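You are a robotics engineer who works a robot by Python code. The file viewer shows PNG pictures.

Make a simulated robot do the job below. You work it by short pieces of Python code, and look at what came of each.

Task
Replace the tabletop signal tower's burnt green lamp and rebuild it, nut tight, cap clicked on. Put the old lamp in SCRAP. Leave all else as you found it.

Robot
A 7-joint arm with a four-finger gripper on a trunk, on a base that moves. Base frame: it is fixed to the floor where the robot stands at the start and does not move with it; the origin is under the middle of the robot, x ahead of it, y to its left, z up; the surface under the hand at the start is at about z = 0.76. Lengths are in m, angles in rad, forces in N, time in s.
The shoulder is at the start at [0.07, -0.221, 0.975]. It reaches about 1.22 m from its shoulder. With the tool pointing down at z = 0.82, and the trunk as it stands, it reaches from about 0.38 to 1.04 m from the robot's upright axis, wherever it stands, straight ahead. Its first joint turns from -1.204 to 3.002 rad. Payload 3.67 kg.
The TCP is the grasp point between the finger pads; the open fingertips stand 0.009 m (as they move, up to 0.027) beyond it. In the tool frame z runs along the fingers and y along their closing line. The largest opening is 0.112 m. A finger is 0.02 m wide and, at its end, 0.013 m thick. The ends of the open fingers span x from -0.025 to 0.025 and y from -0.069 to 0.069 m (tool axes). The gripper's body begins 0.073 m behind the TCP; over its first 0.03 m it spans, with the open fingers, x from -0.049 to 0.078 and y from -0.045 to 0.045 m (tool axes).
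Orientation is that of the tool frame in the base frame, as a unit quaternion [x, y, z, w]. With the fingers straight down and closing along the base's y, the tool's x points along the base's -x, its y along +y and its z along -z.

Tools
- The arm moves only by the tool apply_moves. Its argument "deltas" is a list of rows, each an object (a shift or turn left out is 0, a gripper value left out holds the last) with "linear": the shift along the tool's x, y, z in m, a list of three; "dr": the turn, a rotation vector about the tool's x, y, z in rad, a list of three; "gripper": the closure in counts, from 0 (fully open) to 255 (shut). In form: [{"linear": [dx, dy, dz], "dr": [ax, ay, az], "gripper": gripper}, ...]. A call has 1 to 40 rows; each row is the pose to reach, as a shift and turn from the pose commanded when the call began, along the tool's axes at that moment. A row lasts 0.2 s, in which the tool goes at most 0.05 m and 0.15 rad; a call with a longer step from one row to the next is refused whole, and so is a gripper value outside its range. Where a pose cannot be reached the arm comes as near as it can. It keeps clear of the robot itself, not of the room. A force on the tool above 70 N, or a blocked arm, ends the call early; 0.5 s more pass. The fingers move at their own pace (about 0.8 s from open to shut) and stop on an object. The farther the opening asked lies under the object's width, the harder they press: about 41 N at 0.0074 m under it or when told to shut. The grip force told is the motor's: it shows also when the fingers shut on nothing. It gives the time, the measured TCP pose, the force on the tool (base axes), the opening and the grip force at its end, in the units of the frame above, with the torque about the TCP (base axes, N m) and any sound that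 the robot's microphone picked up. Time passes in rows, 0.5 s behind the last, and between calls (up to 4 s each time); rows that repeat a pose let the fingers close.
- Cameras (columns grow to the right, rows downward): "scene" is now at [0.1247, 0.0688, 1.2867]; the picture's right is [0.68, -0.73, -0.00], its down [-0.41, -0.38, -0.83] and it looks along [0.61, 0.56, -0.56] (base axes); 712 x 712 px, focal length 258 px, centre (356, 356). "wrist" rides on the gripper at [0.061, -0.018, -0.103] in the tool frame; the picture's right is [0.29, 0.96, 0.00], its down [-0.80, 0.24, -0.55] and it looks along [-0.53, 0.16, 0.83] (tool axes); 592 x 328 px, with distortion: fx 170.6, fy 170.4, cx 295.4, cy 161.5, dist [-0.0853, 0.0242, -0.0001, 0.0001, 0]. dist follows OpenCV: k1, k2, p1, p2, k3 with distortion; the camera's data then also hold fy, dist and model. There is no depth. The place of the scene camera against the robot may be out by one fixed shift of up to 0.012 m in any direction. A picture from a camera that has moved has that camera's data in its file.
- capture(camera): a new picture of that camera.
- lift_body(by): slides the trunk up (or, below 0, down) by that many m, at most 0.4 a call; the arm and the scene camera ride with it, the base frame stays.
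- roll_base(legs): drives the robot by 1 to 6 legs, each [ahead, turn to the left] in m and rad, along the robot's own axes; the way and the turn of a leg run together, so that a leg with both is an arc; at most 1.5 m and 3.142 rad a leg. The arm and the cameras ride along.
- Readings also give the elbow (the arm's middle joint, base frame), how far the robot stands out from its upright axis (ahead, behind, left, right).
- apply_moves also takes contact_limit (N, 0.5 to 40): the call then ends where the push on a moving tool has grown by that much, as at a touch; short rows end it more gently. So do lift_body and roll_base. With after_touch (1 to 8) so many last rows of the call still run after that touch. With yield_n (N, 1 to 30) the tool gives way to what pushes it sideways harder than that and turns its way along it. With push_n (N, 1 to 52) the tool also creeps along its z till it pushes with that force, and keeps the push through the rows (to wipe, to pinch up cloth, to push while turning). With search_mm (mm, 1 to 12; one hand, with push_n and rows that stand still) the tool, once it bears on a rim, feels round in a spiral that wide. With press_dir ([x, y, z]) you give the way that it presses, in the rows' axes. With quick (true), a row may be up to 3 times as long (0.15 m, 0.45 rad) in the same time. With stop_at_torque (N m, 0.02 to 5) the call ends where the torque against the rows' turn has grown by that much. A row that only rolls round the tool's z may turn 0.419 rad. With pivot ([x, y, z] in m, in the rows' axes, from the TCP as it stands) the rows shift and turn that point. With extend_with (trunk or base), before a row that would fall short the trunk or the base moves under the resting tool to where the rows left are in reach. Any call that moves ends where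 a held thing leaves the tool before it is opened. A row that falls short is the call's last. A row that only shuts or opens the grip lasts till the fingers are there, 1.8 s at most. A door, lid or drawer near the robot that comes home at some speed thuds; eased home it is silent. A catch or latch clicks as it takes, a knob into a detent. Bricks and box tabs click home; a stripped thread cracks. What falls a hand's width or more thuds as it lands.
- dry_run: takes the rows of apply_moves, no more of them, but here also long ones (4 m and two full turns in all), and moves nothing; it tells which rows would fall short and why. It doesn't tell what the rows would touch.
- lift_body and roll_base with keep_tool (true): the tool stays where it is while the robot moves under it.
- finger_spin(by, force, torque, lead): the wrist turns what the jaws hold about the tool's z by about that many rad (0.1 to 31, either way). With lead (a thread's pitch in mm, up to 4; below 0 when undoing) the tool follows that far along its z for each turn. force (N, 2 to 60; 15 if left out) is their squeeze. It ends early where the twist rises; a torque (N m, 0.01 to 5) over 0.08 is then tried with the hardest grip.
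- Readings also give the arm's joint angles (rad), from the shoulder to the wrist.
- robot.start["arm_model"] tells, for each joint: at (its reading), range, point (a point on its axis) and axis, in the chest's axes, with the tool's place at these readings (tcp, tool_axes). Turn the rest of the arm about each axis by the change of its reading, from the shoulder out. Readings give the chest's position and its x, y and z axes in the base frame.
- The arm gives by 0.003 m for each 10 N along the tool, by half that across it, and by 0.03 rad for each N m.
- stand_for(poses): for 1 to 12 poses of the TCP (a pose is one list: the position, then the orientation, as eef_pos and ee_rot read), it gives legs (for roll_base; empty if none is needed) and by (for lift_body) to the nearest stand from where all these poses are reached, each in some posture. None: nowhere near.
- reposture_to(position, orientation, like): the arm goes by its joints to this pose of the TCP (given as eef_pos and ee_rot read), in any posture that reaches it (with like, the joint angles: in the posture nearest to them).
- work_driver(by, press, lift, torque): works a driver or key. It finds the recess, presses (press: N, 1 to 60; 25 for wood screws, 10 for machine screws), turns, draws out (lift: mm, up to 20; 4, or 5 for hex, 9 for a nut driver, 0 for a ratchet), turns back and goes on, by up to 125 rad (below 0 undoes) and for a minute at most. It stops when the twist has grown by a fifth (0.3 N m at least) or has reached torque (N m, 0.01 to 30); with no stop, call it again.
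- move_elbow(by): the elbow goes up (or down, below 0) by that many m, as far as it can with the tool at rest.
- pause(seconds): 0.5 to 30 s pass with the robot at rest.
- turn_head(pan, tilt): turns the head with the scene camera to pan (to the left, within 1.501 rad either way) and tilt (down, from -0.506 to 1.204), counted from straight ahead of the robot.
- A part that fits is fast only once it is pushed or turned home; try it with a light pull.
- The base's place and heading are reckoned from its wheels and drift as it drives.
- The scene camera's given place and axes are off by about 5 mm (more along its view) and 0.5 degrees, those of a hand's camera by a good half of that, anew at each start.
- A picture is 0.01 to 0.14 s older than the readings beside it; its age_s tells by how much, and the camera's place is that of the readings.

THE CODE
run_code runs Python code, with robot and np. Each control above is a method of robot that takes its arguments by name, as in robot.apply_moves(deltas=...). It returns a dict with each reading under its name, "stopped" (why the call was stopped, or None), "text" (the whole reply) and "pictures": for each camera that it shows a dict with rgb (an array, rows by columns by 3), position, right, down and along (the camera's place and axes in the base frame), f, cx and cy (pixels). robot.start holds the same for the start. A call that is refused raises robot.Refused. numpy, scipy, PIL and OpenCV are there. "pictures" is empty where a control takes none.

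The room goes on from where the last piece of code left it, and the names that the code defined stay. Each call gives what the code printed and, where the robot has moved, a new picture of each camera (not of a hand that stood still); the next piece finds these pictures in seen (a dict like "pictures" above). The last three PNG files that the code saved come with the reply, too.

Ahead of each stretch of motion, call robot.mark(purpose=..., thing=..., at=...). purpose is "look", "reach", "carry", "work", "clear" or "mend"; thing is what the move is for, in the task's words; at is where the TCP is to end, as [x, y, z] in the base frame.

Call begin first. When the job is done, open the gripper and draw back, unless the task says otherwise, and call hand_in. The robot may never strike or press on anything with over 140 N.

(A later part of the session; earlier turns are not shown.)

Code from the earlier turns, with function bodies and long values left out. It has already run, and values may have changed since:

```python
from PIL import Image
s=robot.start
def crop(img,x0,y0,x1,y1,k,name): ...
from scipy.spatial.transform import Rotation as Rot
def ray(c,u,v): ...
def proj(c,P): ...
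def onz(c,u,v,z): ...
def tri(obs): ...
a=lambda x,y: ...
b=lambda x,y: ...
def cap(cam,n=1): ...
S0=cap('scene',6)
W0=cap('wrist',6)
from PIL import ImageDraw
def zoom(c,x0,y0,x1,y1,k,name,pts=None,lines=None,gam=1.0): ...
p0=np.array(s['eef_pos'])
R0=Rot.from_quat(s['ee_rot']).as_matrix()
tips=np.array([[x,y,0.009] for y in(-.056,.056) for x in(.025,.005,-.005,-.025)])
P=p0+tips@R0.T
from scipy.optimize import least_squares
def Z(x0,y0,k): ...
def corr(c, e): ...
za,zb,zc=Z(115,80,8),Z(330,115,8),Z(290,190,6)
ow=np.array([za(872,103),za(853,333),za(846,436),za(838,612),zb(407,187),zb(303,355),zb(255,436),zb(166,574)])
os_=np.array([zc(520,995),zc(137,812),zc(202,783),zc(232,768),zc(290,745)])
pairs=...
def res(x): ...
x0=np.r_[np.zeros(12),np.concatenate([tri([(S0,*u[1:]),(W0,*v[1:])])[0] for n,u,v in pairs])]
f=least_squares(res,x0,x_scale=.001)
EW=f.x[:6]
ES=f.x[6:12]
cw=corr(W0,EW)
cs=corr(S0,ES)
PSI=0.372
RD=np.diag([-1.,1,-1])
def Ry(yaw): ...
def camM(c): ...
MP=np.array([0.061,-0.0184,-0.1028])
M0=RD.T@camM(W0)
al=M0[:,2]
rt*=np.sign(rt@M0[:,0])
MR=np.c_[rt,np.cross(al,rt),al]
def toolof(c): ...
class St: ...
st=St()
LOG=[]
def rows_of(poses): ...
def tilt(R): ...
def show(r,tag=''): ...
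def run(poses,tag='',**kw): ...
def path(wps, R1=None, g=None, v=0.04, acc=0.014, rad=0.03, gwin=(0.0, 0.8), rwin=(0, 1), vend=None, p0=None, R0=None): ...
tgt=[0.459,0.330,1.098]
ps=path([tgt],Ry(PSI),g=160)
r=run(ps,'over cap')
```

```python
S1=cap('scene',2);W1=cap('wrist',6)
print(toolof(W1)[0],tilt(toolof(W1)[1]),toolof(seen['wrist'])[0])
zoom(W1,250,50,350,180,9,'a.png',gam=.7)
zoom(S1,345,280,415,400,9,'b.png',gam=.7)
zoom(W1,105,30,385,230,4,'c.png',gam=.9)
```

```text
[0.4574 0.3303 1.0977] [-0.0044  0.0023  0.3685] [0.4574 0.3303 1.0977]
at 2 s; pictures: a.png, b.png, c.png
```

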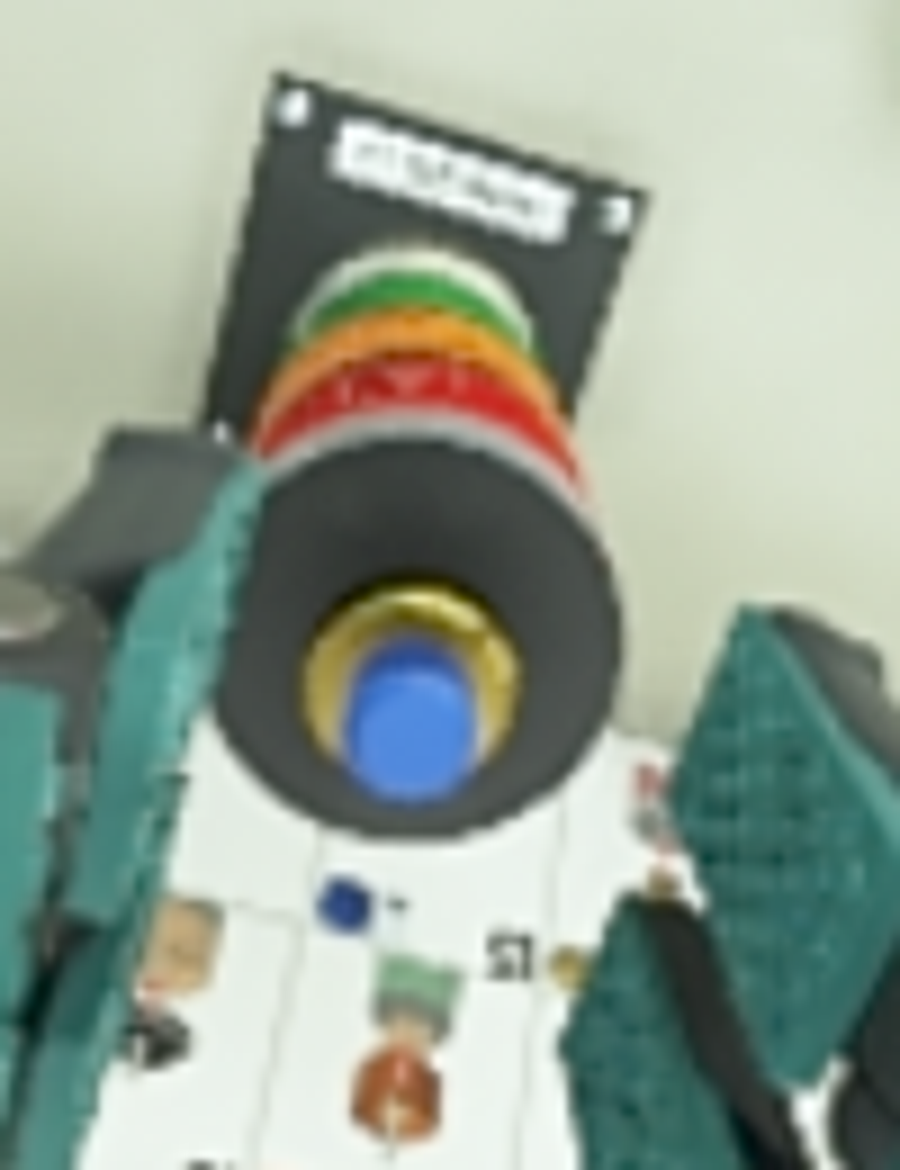

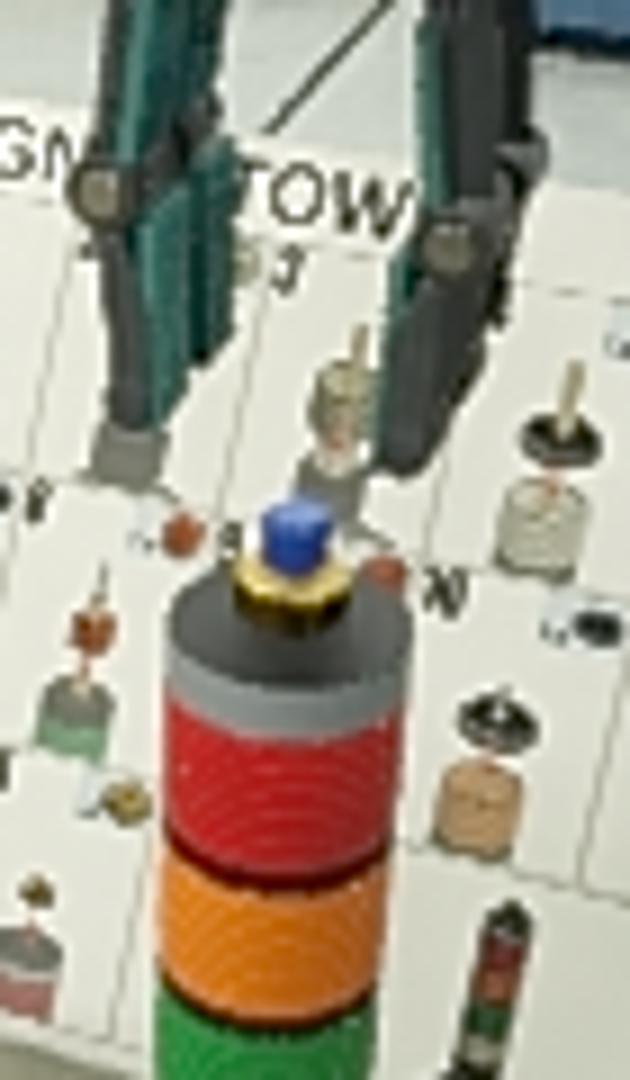

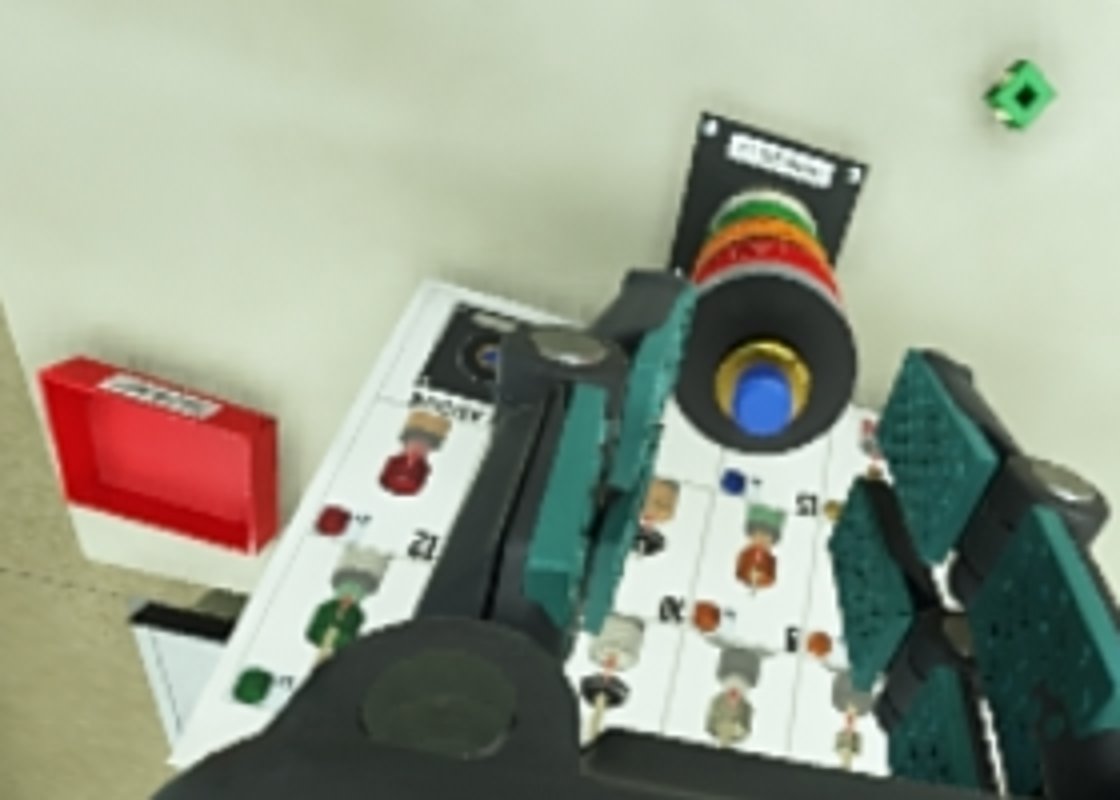

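```python
w1=Z(250,50,9);w1c=Z(105,30,4);w0=Z(270,105,10);s1=Z(345,280,9);s0=Z(340,325,8)
OBS={'cap':[(W1,w1(410,737)),(W0,w0(372,915)),(S1,s1(298,517))],
'FR':[(W1,w1(292,106)),(W0,w0(155,121)),(S0,s0(349,990))],
'FL':[(W1,w1(617,214)),(W0,w0(456,96)),(S0,s0(82,899))],
'BR':[(W0,w0(187,385)),(S0,s0(421,777))],
'BL':[(W0,w0(470,366)),(S0,s0(173,709))],
'lamp':[(W1,w1c(1027,94)),(W0,b(750,118)[1:]),(S0,a(65,985)[1:])],
'board':[(W1,w1c(426,281)),(W0,b(140,536)[1:]),(S0,a(935,880)[1:])],
't1':[(W1,(502,80)),(W0,(493,52)),(S0,(176.5,425))],
't2':[(W0,(121,87.7)),(S0,(644,611))]}
FING=[(W0,W0,tips,ow,None),(S0,W0,tips[[0,4,5,6,7]],os_,None),
(W1,W1,np.array([[.025,-.0207,0],[.025,.0207,0],[.005,.0207,0],[-.005,.0207,0],[-.025,.0207,0]]),np.array([w1(266,470),w1(743,605),w1(667,795),w1(625,900),w1(558,1048)]),0),
(S1,W1,np.array([[.025,-.0207,0],[.025,.0207,0]]),np.array([s1(372,462),s1(160,428)]),0)]
names=list(OBS)
def cc(c,x=None):
    if x is None: return corr(c,EW if 'dist' in c else ES)
    return corr(c,x[:6] if 'dist' in c else x[6:12])
def res(x):
    Q=dict(zip(names,x[13:].reshape(-1,3)))
    r=[x[:3]/.003,x[3:6]/.005,x[6:9]/.008,x[9:12]/.008]
    for c,w,T,o,k in FING:
        p,R=toolof(w);T=T+(0 if k is None else np.array([0,0,x[12]]))
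        r.append((proj(cc(c,x),p+T@R.T)-o).ravel()/.5)
    for n in names:
        for c,o in OBS[n]: r.append((proj(cc(c,x),Q[n])[0]-o)/(.7 if n in('t1','t2','board','BL') else .25))
    r.append(np.array([Q['FL'][2]-Q['FR'][2],Q['FR'][2]-Q['BR'][2],Q['BL'][2]-Q['BR'][2],Q['t1'][2]-Q['t2'][2]])/.0005)
    r.append(((Q['FL']+Q['BR'])/2-Q['cap'])[:2]/.0005)
    return np.concatenate(r)
x0=np.r_[EW,ES,.025,np.concatenate([tri([(cc(c),*o) for c,o in OBS[n]])[0] for n in names])]
f=least_squares(res,x0,x_scale=.001);EW=f.x[:6];ES=f.x[6:12]
sd=np.sqrt(np.diag(np.linalg.inv(f.jac.T@f.jac)))
print(EW,ES,f.x[12],sd[:13],f.cost,len(f.fun))
for n,q,e in zip(names,f.x[13:].reshape(-1,3),sd[13:].reshape(-1,3)):print(n,q,e)
AX=f.x[13:15].copy()
def circ(xy,z,r,n=60):
    t=np.linspace(0,2*np.pi,n);return np.c_[xy[0]+r*np.cos(t),xy[1]+r*np.sin(t),np.full(n,z)]
def zfront(c,uv,r,ax=None):
    ax=AX if ax is None else ax
    o,d=ray(cc(c),*uv);h=np.linalg.norm(d[:2]);t=((ax-o[:2])@d[:2]/h-r)/h;return round(float(o[2]+t*d[2]),4)
for n,uv,rr in [('cap bot',s1(295,577),.007),('nut top',s1(292,603),.0125),('nut bot',s1(291,638),.0125),('cover top',s1(288,688),.026),('cover bot',s1(285,738),.026),('red bot',s1(277,875),.026),('or top',s1(276,892),.026),('or bot',s1(268,1020),.026),('gr top',s1(267,1035),.026),('gr bot',s0(268,665),.026),('wh top',s0(268,676),.026),('wh bot',s0(262,770),.026)]:
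    print(n,zfront(S1,uv,rr))
```

```text
[-0.0015  0.0013  0.0018 -0.0049  0.0004  0.0064] [-0.0091 -0.0014 -0.0005 -0.007   0.0084 -0.0022] 0.025083496363485353 [0.0003 0.0003 0.0003 0.002  0.0016 0.0016 0.0009 0.0012 0.0016 0.0031
 0.0022 0.002  0.0004] 40.09151734108109 106
cap [0.4666 0.3352 1.0362] [0.0004 0.0003 0.0007]
FR [0.4422 0.2798 0.767 ] [0.0007 0.0007 0.0018]
FL [0.4119 0.3594 0.767 ] [0.0006 0.0006 0.0018]
BR [0.521  0.311  0.7672] [0.0009 0.0007 0.0019]
BL [0.4893 0.3909 0.7672] [0.0018 0.0017 0.002 ]
lamp [0.325  0.4021 0.7874] [0.0007 0.0007 0.0017]
board [0.6198 0.1842 0.7658] [0.0031 0.0014 0.0044]
t1 [0.1362 0.7253 0.7604] [0.0017 0.003  0.0028]
t2 [ 0.4856 -0.175   0.7603] [0.0023 0.0029 0.0028]
cap bot 1.0259
nut top 1.0227
nut bot 1.0138
cover top 1.0099
cover bot 0.9968
red bot 0.9589
or top 0.9539
or bot 0.915
gr top 0.9102
gr bot 0.8707
wh top 0.8664
wh bot 0.828
at 2 s; pictures: none, as the robot has not moved
```

```python
mod=[(1.0362,.007),(1.0245,.007),(1.0225,.0125),(1.0125,.0125),(1.0105,.027),(0.9975,.027),(0.9595,.027),(0.955,.027),(0.916,.027),(0.9115,.027),(0.872,.027),(0.8675,.027)]
zoom(W1,265,85,330,155,13,'a.png',lines=[proj(cc(W1),circ(AX,z,r_)) for z,r_ in mod[:6]],gam=.7)
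zoom(S1,355,330,400,415,13,'b.png',lines=[proj(cc(S1),circ(AX,z,r_)) for z,r_ in mod],gam=.7)
zoom(W0,280,125,335,205,13,'c.png',lines=[proj(cc(W0),circ(AX,z,r_)) for z,r_ in mod],gam=.7)
```

```text
at 2 s; pictures: a.png, b.png, c.png
```

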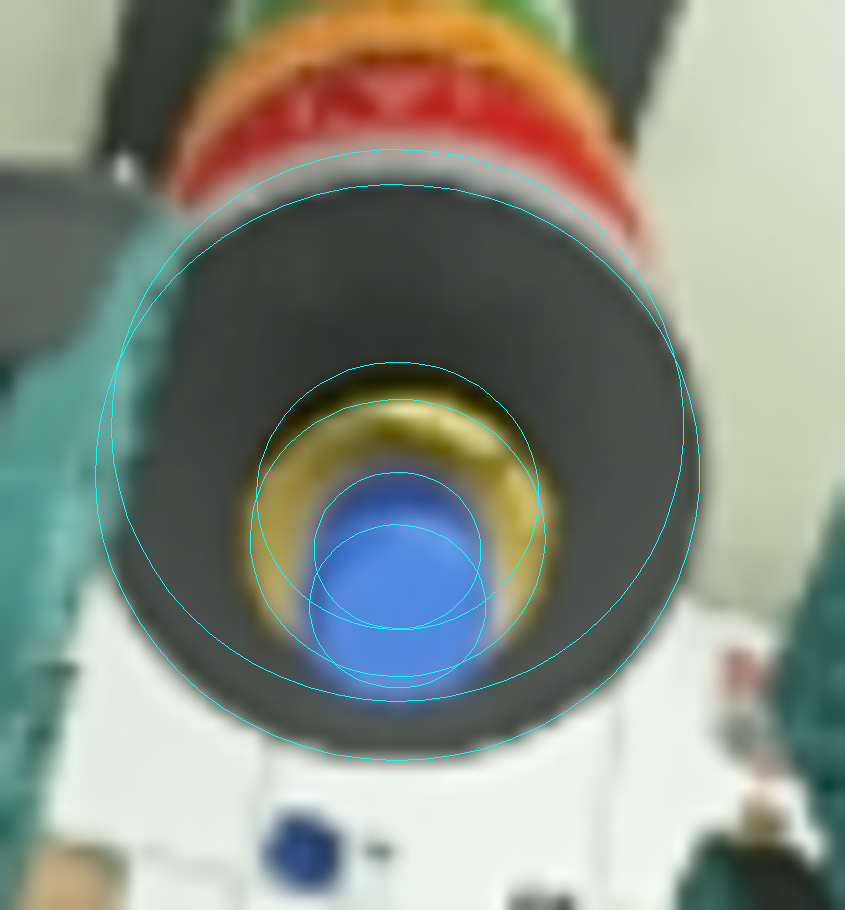

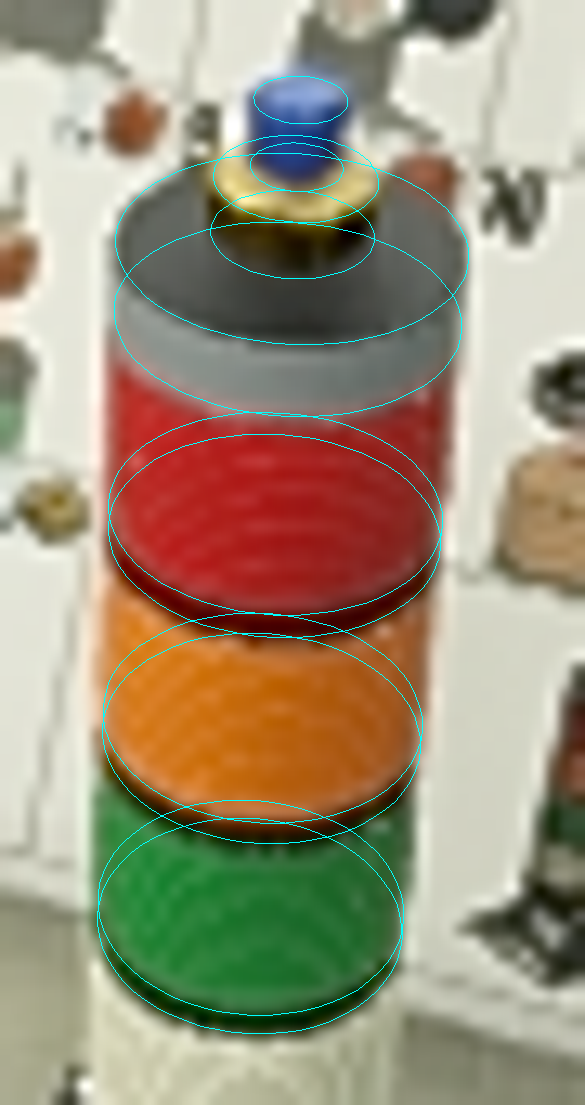

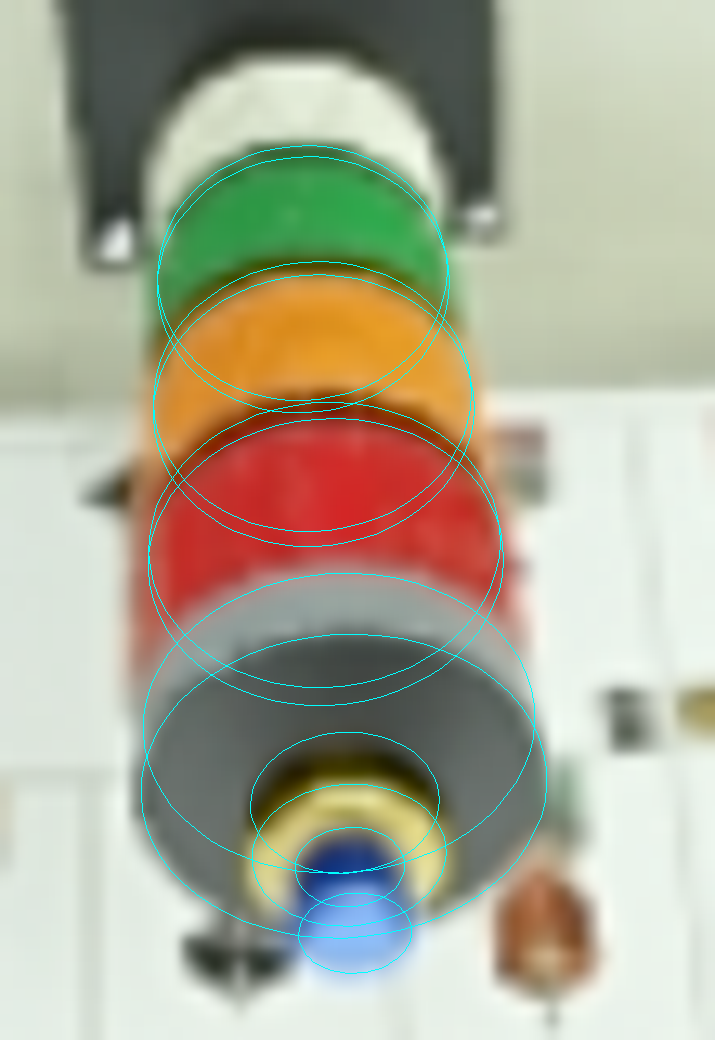

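```python
G=lambda w:float(np.clip(255*(1-w/0.1115),0,255))
AM=s['arm_model']
def fk(r):
    q=np.array(r['joint angles']);R=np.eye(3);t=np.zeros(3)
    for i in range(7):
        Ri=Rot.from_rotvec(np.array(AM['axis'][i])*(q[i]-AM['at'][i])).as_matrix();p=np.array(AM['point'][i])
        t=t+R@(p-Ri@p);R=R@Ri
    C=np.array(r['chest axes']).T
    return np.array(r['chest position'])+C@(R@np.array(AM['tcp'])+t),C@R@np.array(AM['tool_axes']).T
print(fk(s)[0],fk(st.r)[0],tilt(fk(st.r)[1]),tilt(Rot.from_quat(st.r['ee_rot']).as_matrix()))
robot.mark(purpose='reach',thing='cap',at=[AX[0],AX[1],1.053])
r=run(path([[AX[0]+.0008,AX[1],1.075],[AX[0]+.0008,AX[1],1.0535]],g=G(.028),acc=.008),'at cap')
print(fk(r)[0],tilt(fk(r)[1]))
S2=cap('scene',2);W2=cap('wrist',6)
mod=[(1.0365,.0075),(1.026,.0075),(1.0225,.013),(1.0105,.0275)]
zoom(W2,245,95,345,205,9,'a.png',lines=[proj(cc(W2),circ(AX,z,r_)) for z,r_ in mod],gam=.7)
zoom(S2,355,310,400,375,13,'b.png',gam=.7)
```

```text
[0.3391 0.2801 1.1309] [0.457  0.3313 1.098 ] [-0.0056  0.0021  0.3703] [-0.0047  0.0032  0.3701]
at cap t 3.2 cmd [0.4674 0.3352 1.0535] cam [0.4667 0.335  1.0529] eef [0.4684, 0.3351, 1.0541] tilt [ 0.0031 -0.0036  0.3701] 
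    F [-0.7, 1.1, -0.2] T [-0.02, -0.01, 0.0] gap 0.0275 0.0 stop None {"joints allow a turn about the tool's z of": [5.236, -1.222]}
[0.4661 0.3365 1.0541] [ 0.0022 -0.0044  0.3703]
at 3 s; pictures: scene, wrist, a.png, b.png
```

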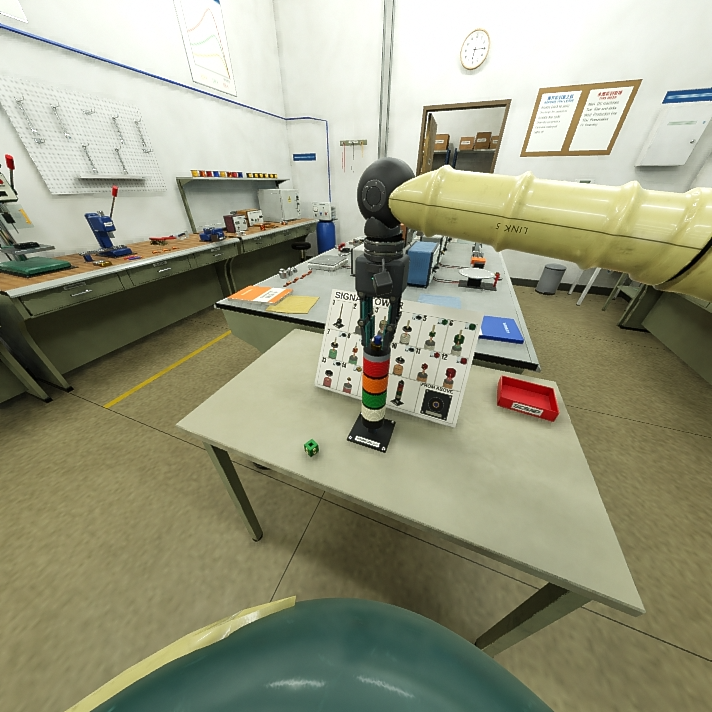

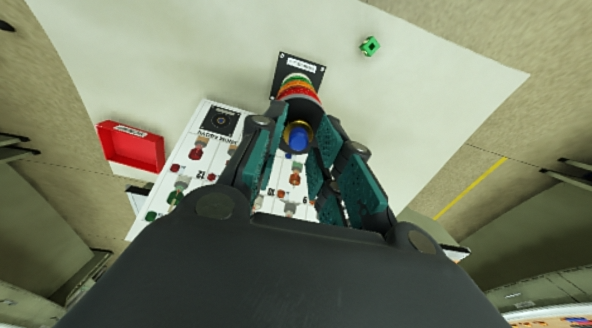

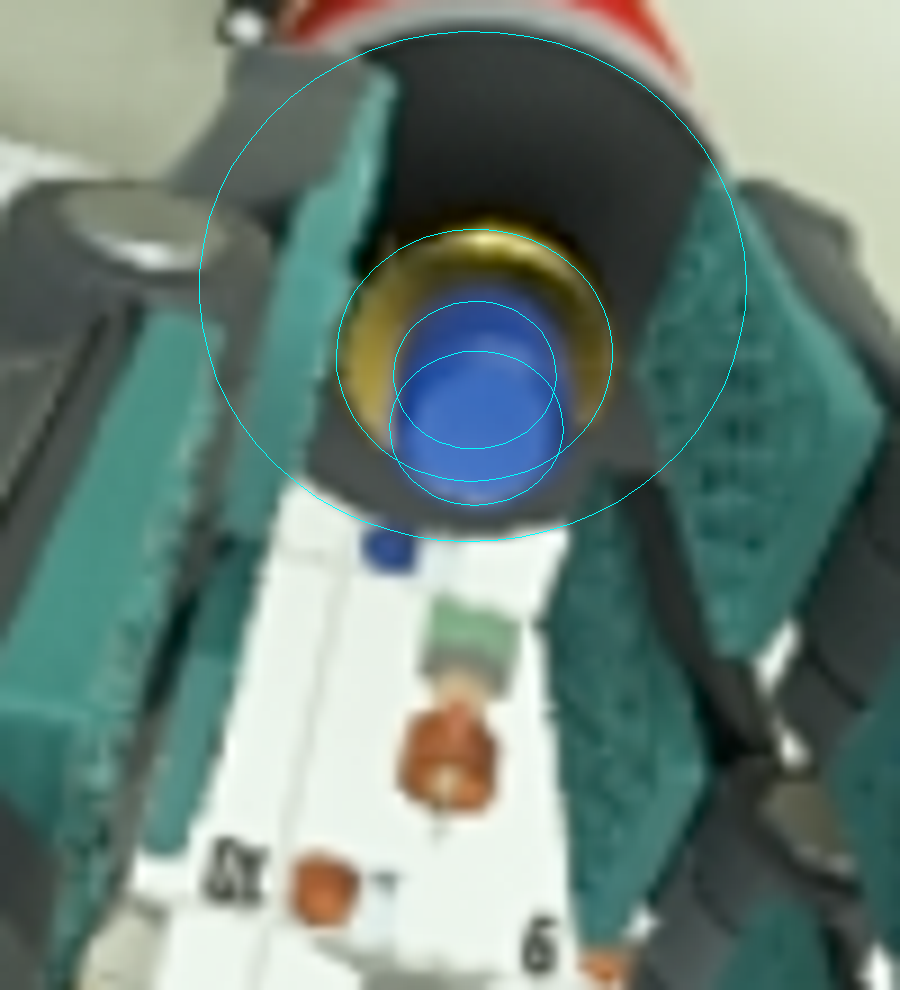

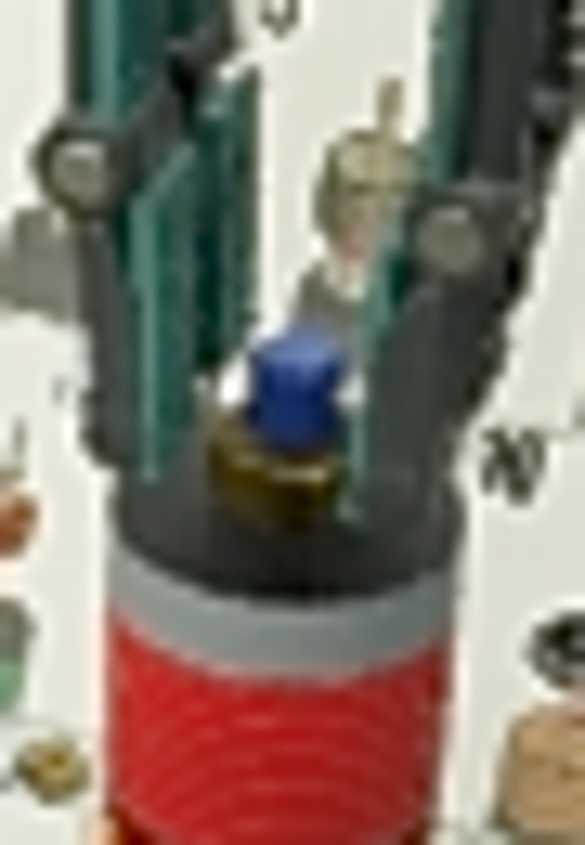

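```python
def grip(w,n=3,tag='grip',d=(0,0,0),**kw): return run([(st.p+np.array(d),st.R,G(w))]*n,tag,**kw)
r=grip(.005,3,d=(-.0005,.0002,0))
print(r['text'])
W3=cap('wrist',6)
zoom(W3,245,95,345,205,9,'a.png',lines=[proj(cc(W3),circ(AX,z,r_)) for z,r_ in mod],gam=.7)
```

```text
grip t 5.2 cmd [0.4669 0.3354 1.0535] cam [0.4664 0.3352 1.0533] eef [0.4676, 0.336, 1.0538] tilt [ 0.0009 -0.0038  0.3699] 
    F [-2.0, -1.3, -3.3] T [-0.09, 0.03, -0.02] gap 0.012 33.2 stop None {'mean force': [-1.22, 0.21, -0.18], "joints allow a turn about the tool's z of": [5.236, -1.222]}
t: 5.2
eef_pos: [0.4676, 0.336, 1.0538]
ee_rot: [-0.184, 0.983, 0.0, 0.002]
force: [-2.0, -1.3, -3.3]
mean force: [-1.22, 0.21, -0.18]
torque: [-0.09, 0.03, -0.02]
finger_gap: 0.012
finger_force: 33.2
joint angles: [2.04, -0.091, 1.742, 1.611, 2.042, 1.663, -1.747]
elbow: [0.5228, -0.1356, 1.2148]
joints allow a turn about the tool's z of: [5.236, -1.222]
trunk travel left (down, up): [-0.423, 0.417]
robot x, y, heading: [-0.0012, -0.0039, -0.005]
stands out: [0.613, 0.28, 0.383, 0.3]
chest position: [-0.0008, 0.0007, 0.9759]
chest axes: [[1.0, 0.0, -0.0003], [0.0, 1.0, -0.0001], [0.0003, 0.0001, 1.0]]
head pan, tilt: [0.747, 0.595]
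at 5 s; pictures: scene, wrist, a.png
```

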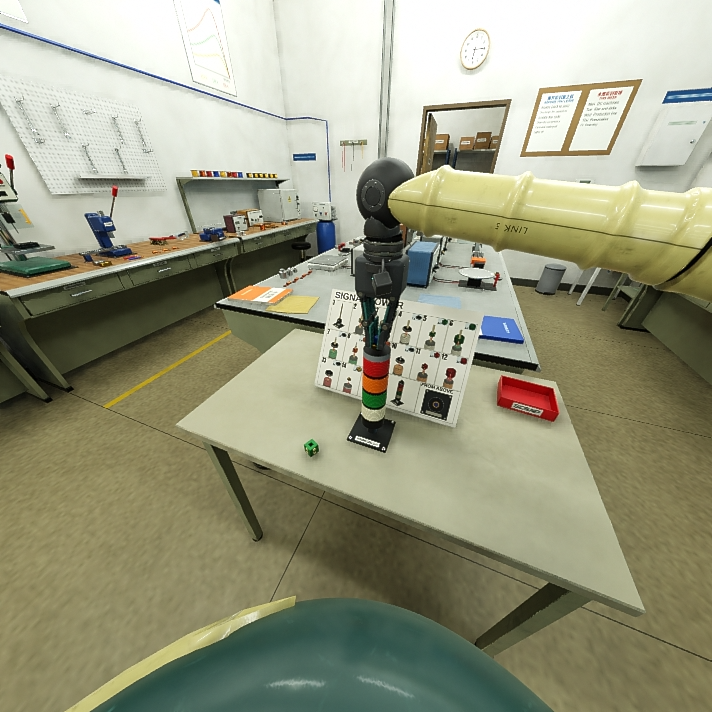

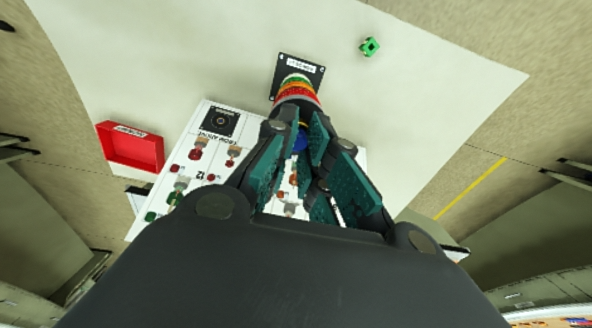

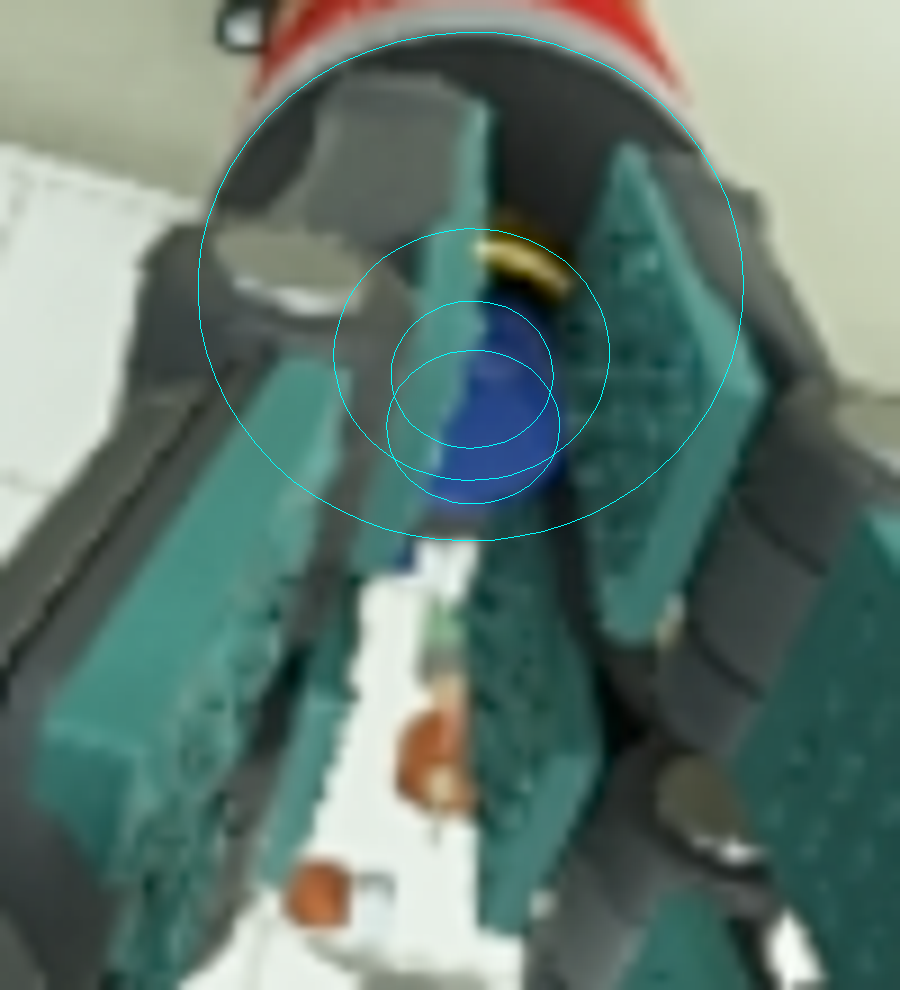

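```python
CA=np.array([0.4667,0.3352])
PICK={'cap':dict(cmd=st.p.copy(),cam=st.mp.copy(),gap=r['finger_gap'])}
robot.mark(purpose='work',thing='cap',at=[*CA,1.085])
z0=st.p[2]
r=run([(np.r_[CA,z0+dz],st.R,None) for dz in(.002,.005,.008,.012,.017,.024,.030,.032)],'cap off')
print(r['text'])
S4=cap('scene',2);W4=cap('wrist',6)
zoom(W4,245,75,345,185,9,'a.png',gam=.7)
zoom(S4,355,305,400,370,13,'b.png',gam=.7)
```

```text
cap off t 7.8 cmd [0.4667 0.3352 1.0855] cam [0.4658 0.335  1.0865] eef [0.467, 0.3351, 1.0867] tilt [ 0.0021 -0.0044  0.3701] 
    F [-0.2, 0.9, -0.4] T [-0.02, -0.01, 0.0] gap 0.012 33.0 stop None {"joints allow a turn about the tool's z of": [5.236, -1.222], 'heard': 'pop'}
t: 7.8
eef_pos: [0.467, 0.3351, 1.0867]
ee_rot: [-0.184, 0.983, 0.0, 0.002]
force: [-0.2, 0.9, -0.4]
torque: [-0.02, -0.01, 0.0]
finger_gap: 0.012
finger_force: 33.0
joint angles: [2.07, -0.094, 1.77, 1.571, 2.068, 1.7, -1.763]
elbow: [0.5164, -0.1362, 1.2249]
joints allow a turn about the tool's z of: [5.236, -1.222]
trunk travel left (down, up): [-0.423, 0.417]
robot x, y, heading: [-0.0012, -0.0039, -0.005]
stands out: [0.605, 0.28, 0.383, 0.3]
chest position: [-0.0008, 0.0006, 0.9759]
chest axes: [[1.0, 0.0, -0.0002], [0.0, 1.0, 0.0], [0.0002, 0.0, 1.0]]
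head pan, tilt: [0.747, 0.595]
heard: pop
at 8 s; pictures: scene, wrist, a.png, b.png
```

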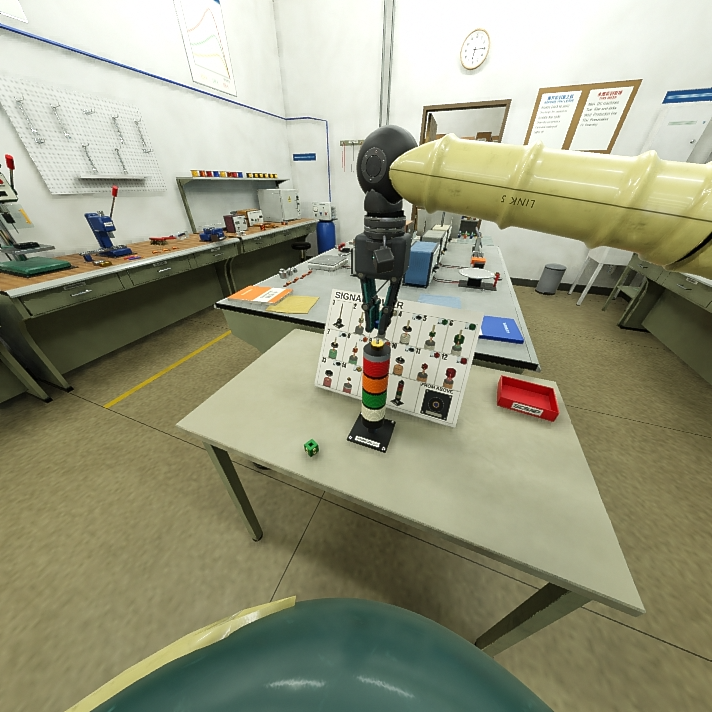

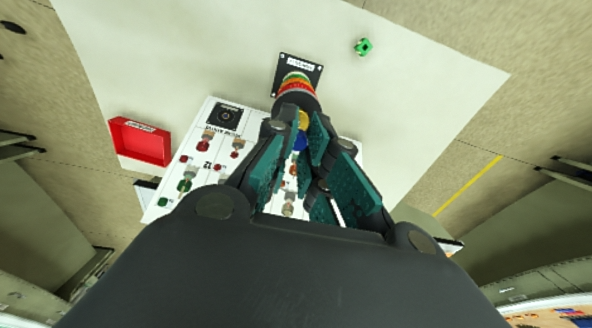

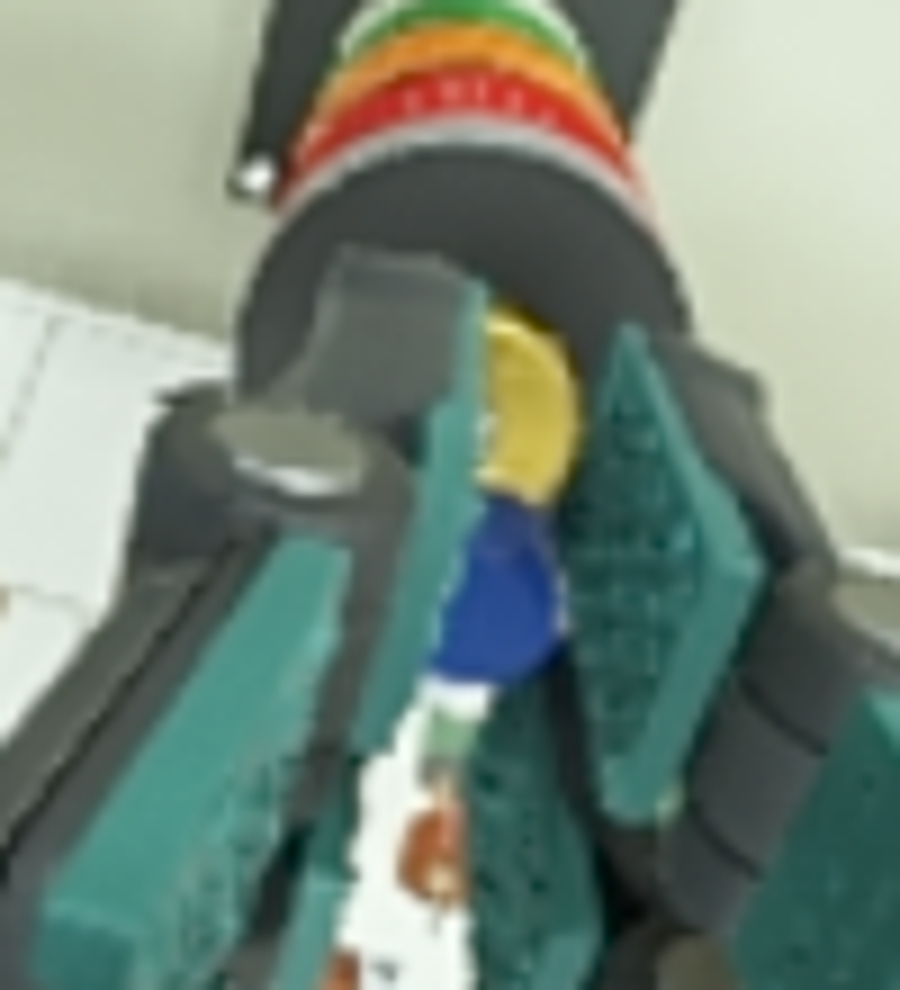

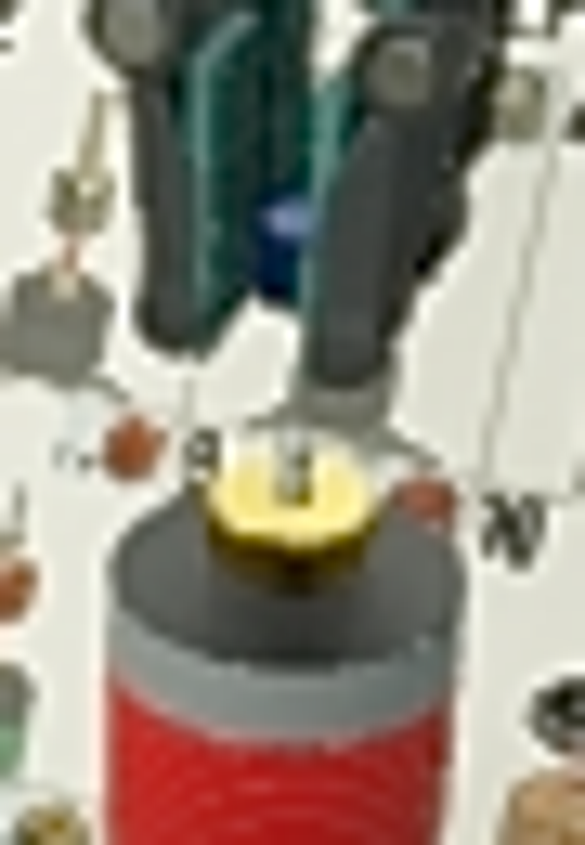

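```python
U=np.array([np.cos(PSI),np.sin(PSI)]);V=np.array([-np.sin(PSI),np.cos(PSI)])
uv=lambda u,v:AX+u*U+v*V
SP={'cap':uv(.095,-.325),'nut':uv(.035,-.325),'cover':uv(-.035,-.325),'red lens':uv(-.11,-.325),
'red lamp':uv(.03,-.228),'spacer1':uv(-.038,-.228),'orange lens':uv(-.113,-.228),
'orange lamp':uv(.03,-.131),'spacer2':uv(-.038,-.131),'green lens':uv(-.113,-.131)}
RW=Ry(PSI)
for n,q in SP.items():
    print(n,q,robot.dry_run(deltas=rows_of([(np.r_[q,.95],RW,None),(np.r_[q,.785],RW,None)]))['text'])
def sync(r):
    # commanded pose after an early stop
    st.p=np.r_[st.p[:2],(st.mp[2]+r['eef_pos'][2])/2-r['force'][2]*.0003]
def touch(zmin,lim=3,step=.0015,tag='touch',**kw):
    n=int(np.ceil((st.p[2]-zmin)/step))
    r=run([(np.r_[st.p[:2],z],st.R,None) for z in np.linspace(st.p[2],zmin,n+1)[1:]],tag,contact_limit=lim,**kw)
    if r['stopped']: sync(r);print('   synced',st.p)
    return r
q=SP['cap']
robot.mark(purpose='carry',thing='cap',at=[*q,.788])
r=run(path([np.r_[uv(.005,-.10),1.09],np.r_[q,.90],np.r_[q,.797]],rad=[.05,.07],v=.047),'cap over spot')
r=touch(.782);print(r['text'])
```

```text
cap [0.6732 0.0669] every row is in reach
nut [0.6173 0.0451] every row is in reach
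cover [0.5521 0.0197] every row is in reach
red lens [ 0.4822 -0.0076] every row is in reach
red lamp [0.5774 0.1337] every row is in reach
spacer1 [0.514  0.1089] every row is in reach
orange lens [0.4442 0.0817] every row is in reach
orange lamp [0.5421 0.224 ] every row is in reach
spacer2 [0.4788 0.1993] every row is in reach
green lens [0.4089 0.172 ] every row is in reach
cap over spot t 11.0 cmd [0.6732 0.0669 0.797 ] cam [0.6721 0.0653 0.7974] eef [0.6733, 0.0657, 0.7978] tilt [-0.0013  0.0021  0.3706] 
    F [0.6, -0.7, 0.0] T [-0.03, -0.02, 0.01] gap 0.012 32.5 stop None {"joints allow a turn about the tool's z of": [5.76, -0.873]}
touch t 13.6 cmd [0.6732 0.0669 0.782 ] cam [0.6736 0.0665 0.7863] eef [0.6736, 0.0662, 0.7865] tilt [-0.0008  0.0007  0.3722] 
    F [-0.5, 0.2, 1.3] T [0.04, 0.02, 0.04] gap 0.012 32.4 stop stopped in row 11: the force on the tool changed by as much as was asked; the commanded pose now lies on the row's line, as far along as the tool got {"joints allow a turn about the tool's z of": [5.76, -0.873], 'stopped in row 11': "the force on the tool changed by as much as was asked; the commanded pose now lies on the row's line, as far along as the tool got"}
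   synced [0.6732 0.0669 0.786 ]
t: 13.6
eef_pos: [0.6736, 0.0662, 0.7865]
ee_rot: [-0.184, 0.983, 0.0, 0.0]
force: [-0.5, 0.2, 1.3]
torque: [0.04, 0.02, 0.04]
finger_gap: 0.012
finger_force: 32.4
joint angles: [1.686, 0.419, 1.499, 1.827, 1.667, 1.522, -2.11]
elbow: [0.5548, -0.3999, 1.0276]
joints allow a turn about the tool's z of: [5.76, -0.873]
trunk travel left (down, up): [-0.423, 0.417]
robot x, y, heading: [-0.0012, -0.0039, -0.005]
stands out: [0.725, 0.28, 0.3, 0.473]
chest position: [-0.0009, 0.0003, 0.9755]
chest axes: [[1.0, 0.0, -0.0001], [0.0, 1.0, 0.0003], [0.0001, -0.0003, 1.0]]
head pan, tilt: [0.747, 0.595]
stopped in row 11: the force on the tool changed by as much as was asked; the commanded pose now lies on the row's line, as far along as the tool got
at 14 s; pictures: scene, wrist
```

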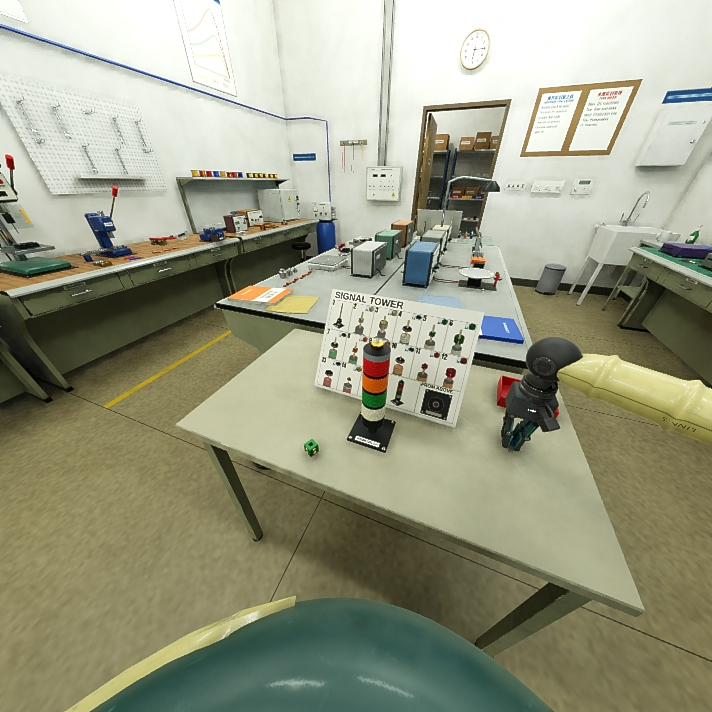

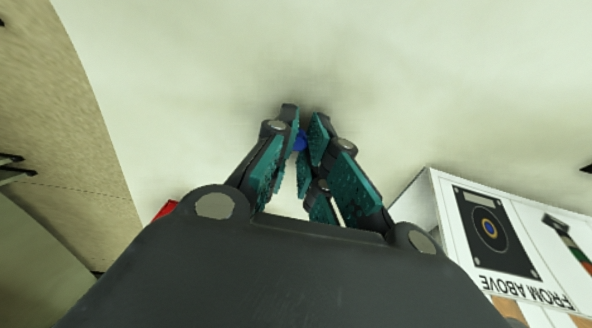

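```python
S5=cap('scene',2);W5=cap('wrist',4)
zoom(S5,310,282,490,435,7,'b.png',gam=1)
zoom(S5,360,328,395,365,24,'c.png',gam=.8,lines=[proj(cc(S5),circ(AX,z,r_)) for z,r_ in[(1.033,.003),(1.023,.013)]])
PUT={'cap':dict(cmd=st.p.copy(),cam=st.mp.copy())}
robot.mark(purpose='clear',thing='cap',at=[*st.p[:2],.83])
r=grip(.030,2,'open',d=(0,0,.001))
W6=cap('wrist',6);PUT['cap']['W']=W6
zoom(W6,245,95,345,205,9,'a.png',lines=[proj(cc(W6),circ(st.mp,z,r_)) for z,r_ in [(.76,.0078),(.771,.0078)]],gam=.7)
```

```text
open t 14.4 cmd [0.6732 0.0669 0.787 ] cam [0.6726 0.0668 0.7877] eef [0.6731, 0.0674, 0.787] tilt [0.0006 0.0025 0.3713] 
    F [0.1, 0.9, -0.9] T [-0.01, 0.0, 0.03] gap 0.0305 0.1 stop None {"joints allow a turn about the tool's z of": [5.76, -0.873]}
at 14 s; pictures: scene, wrist, b.png, c.png, a.png
```

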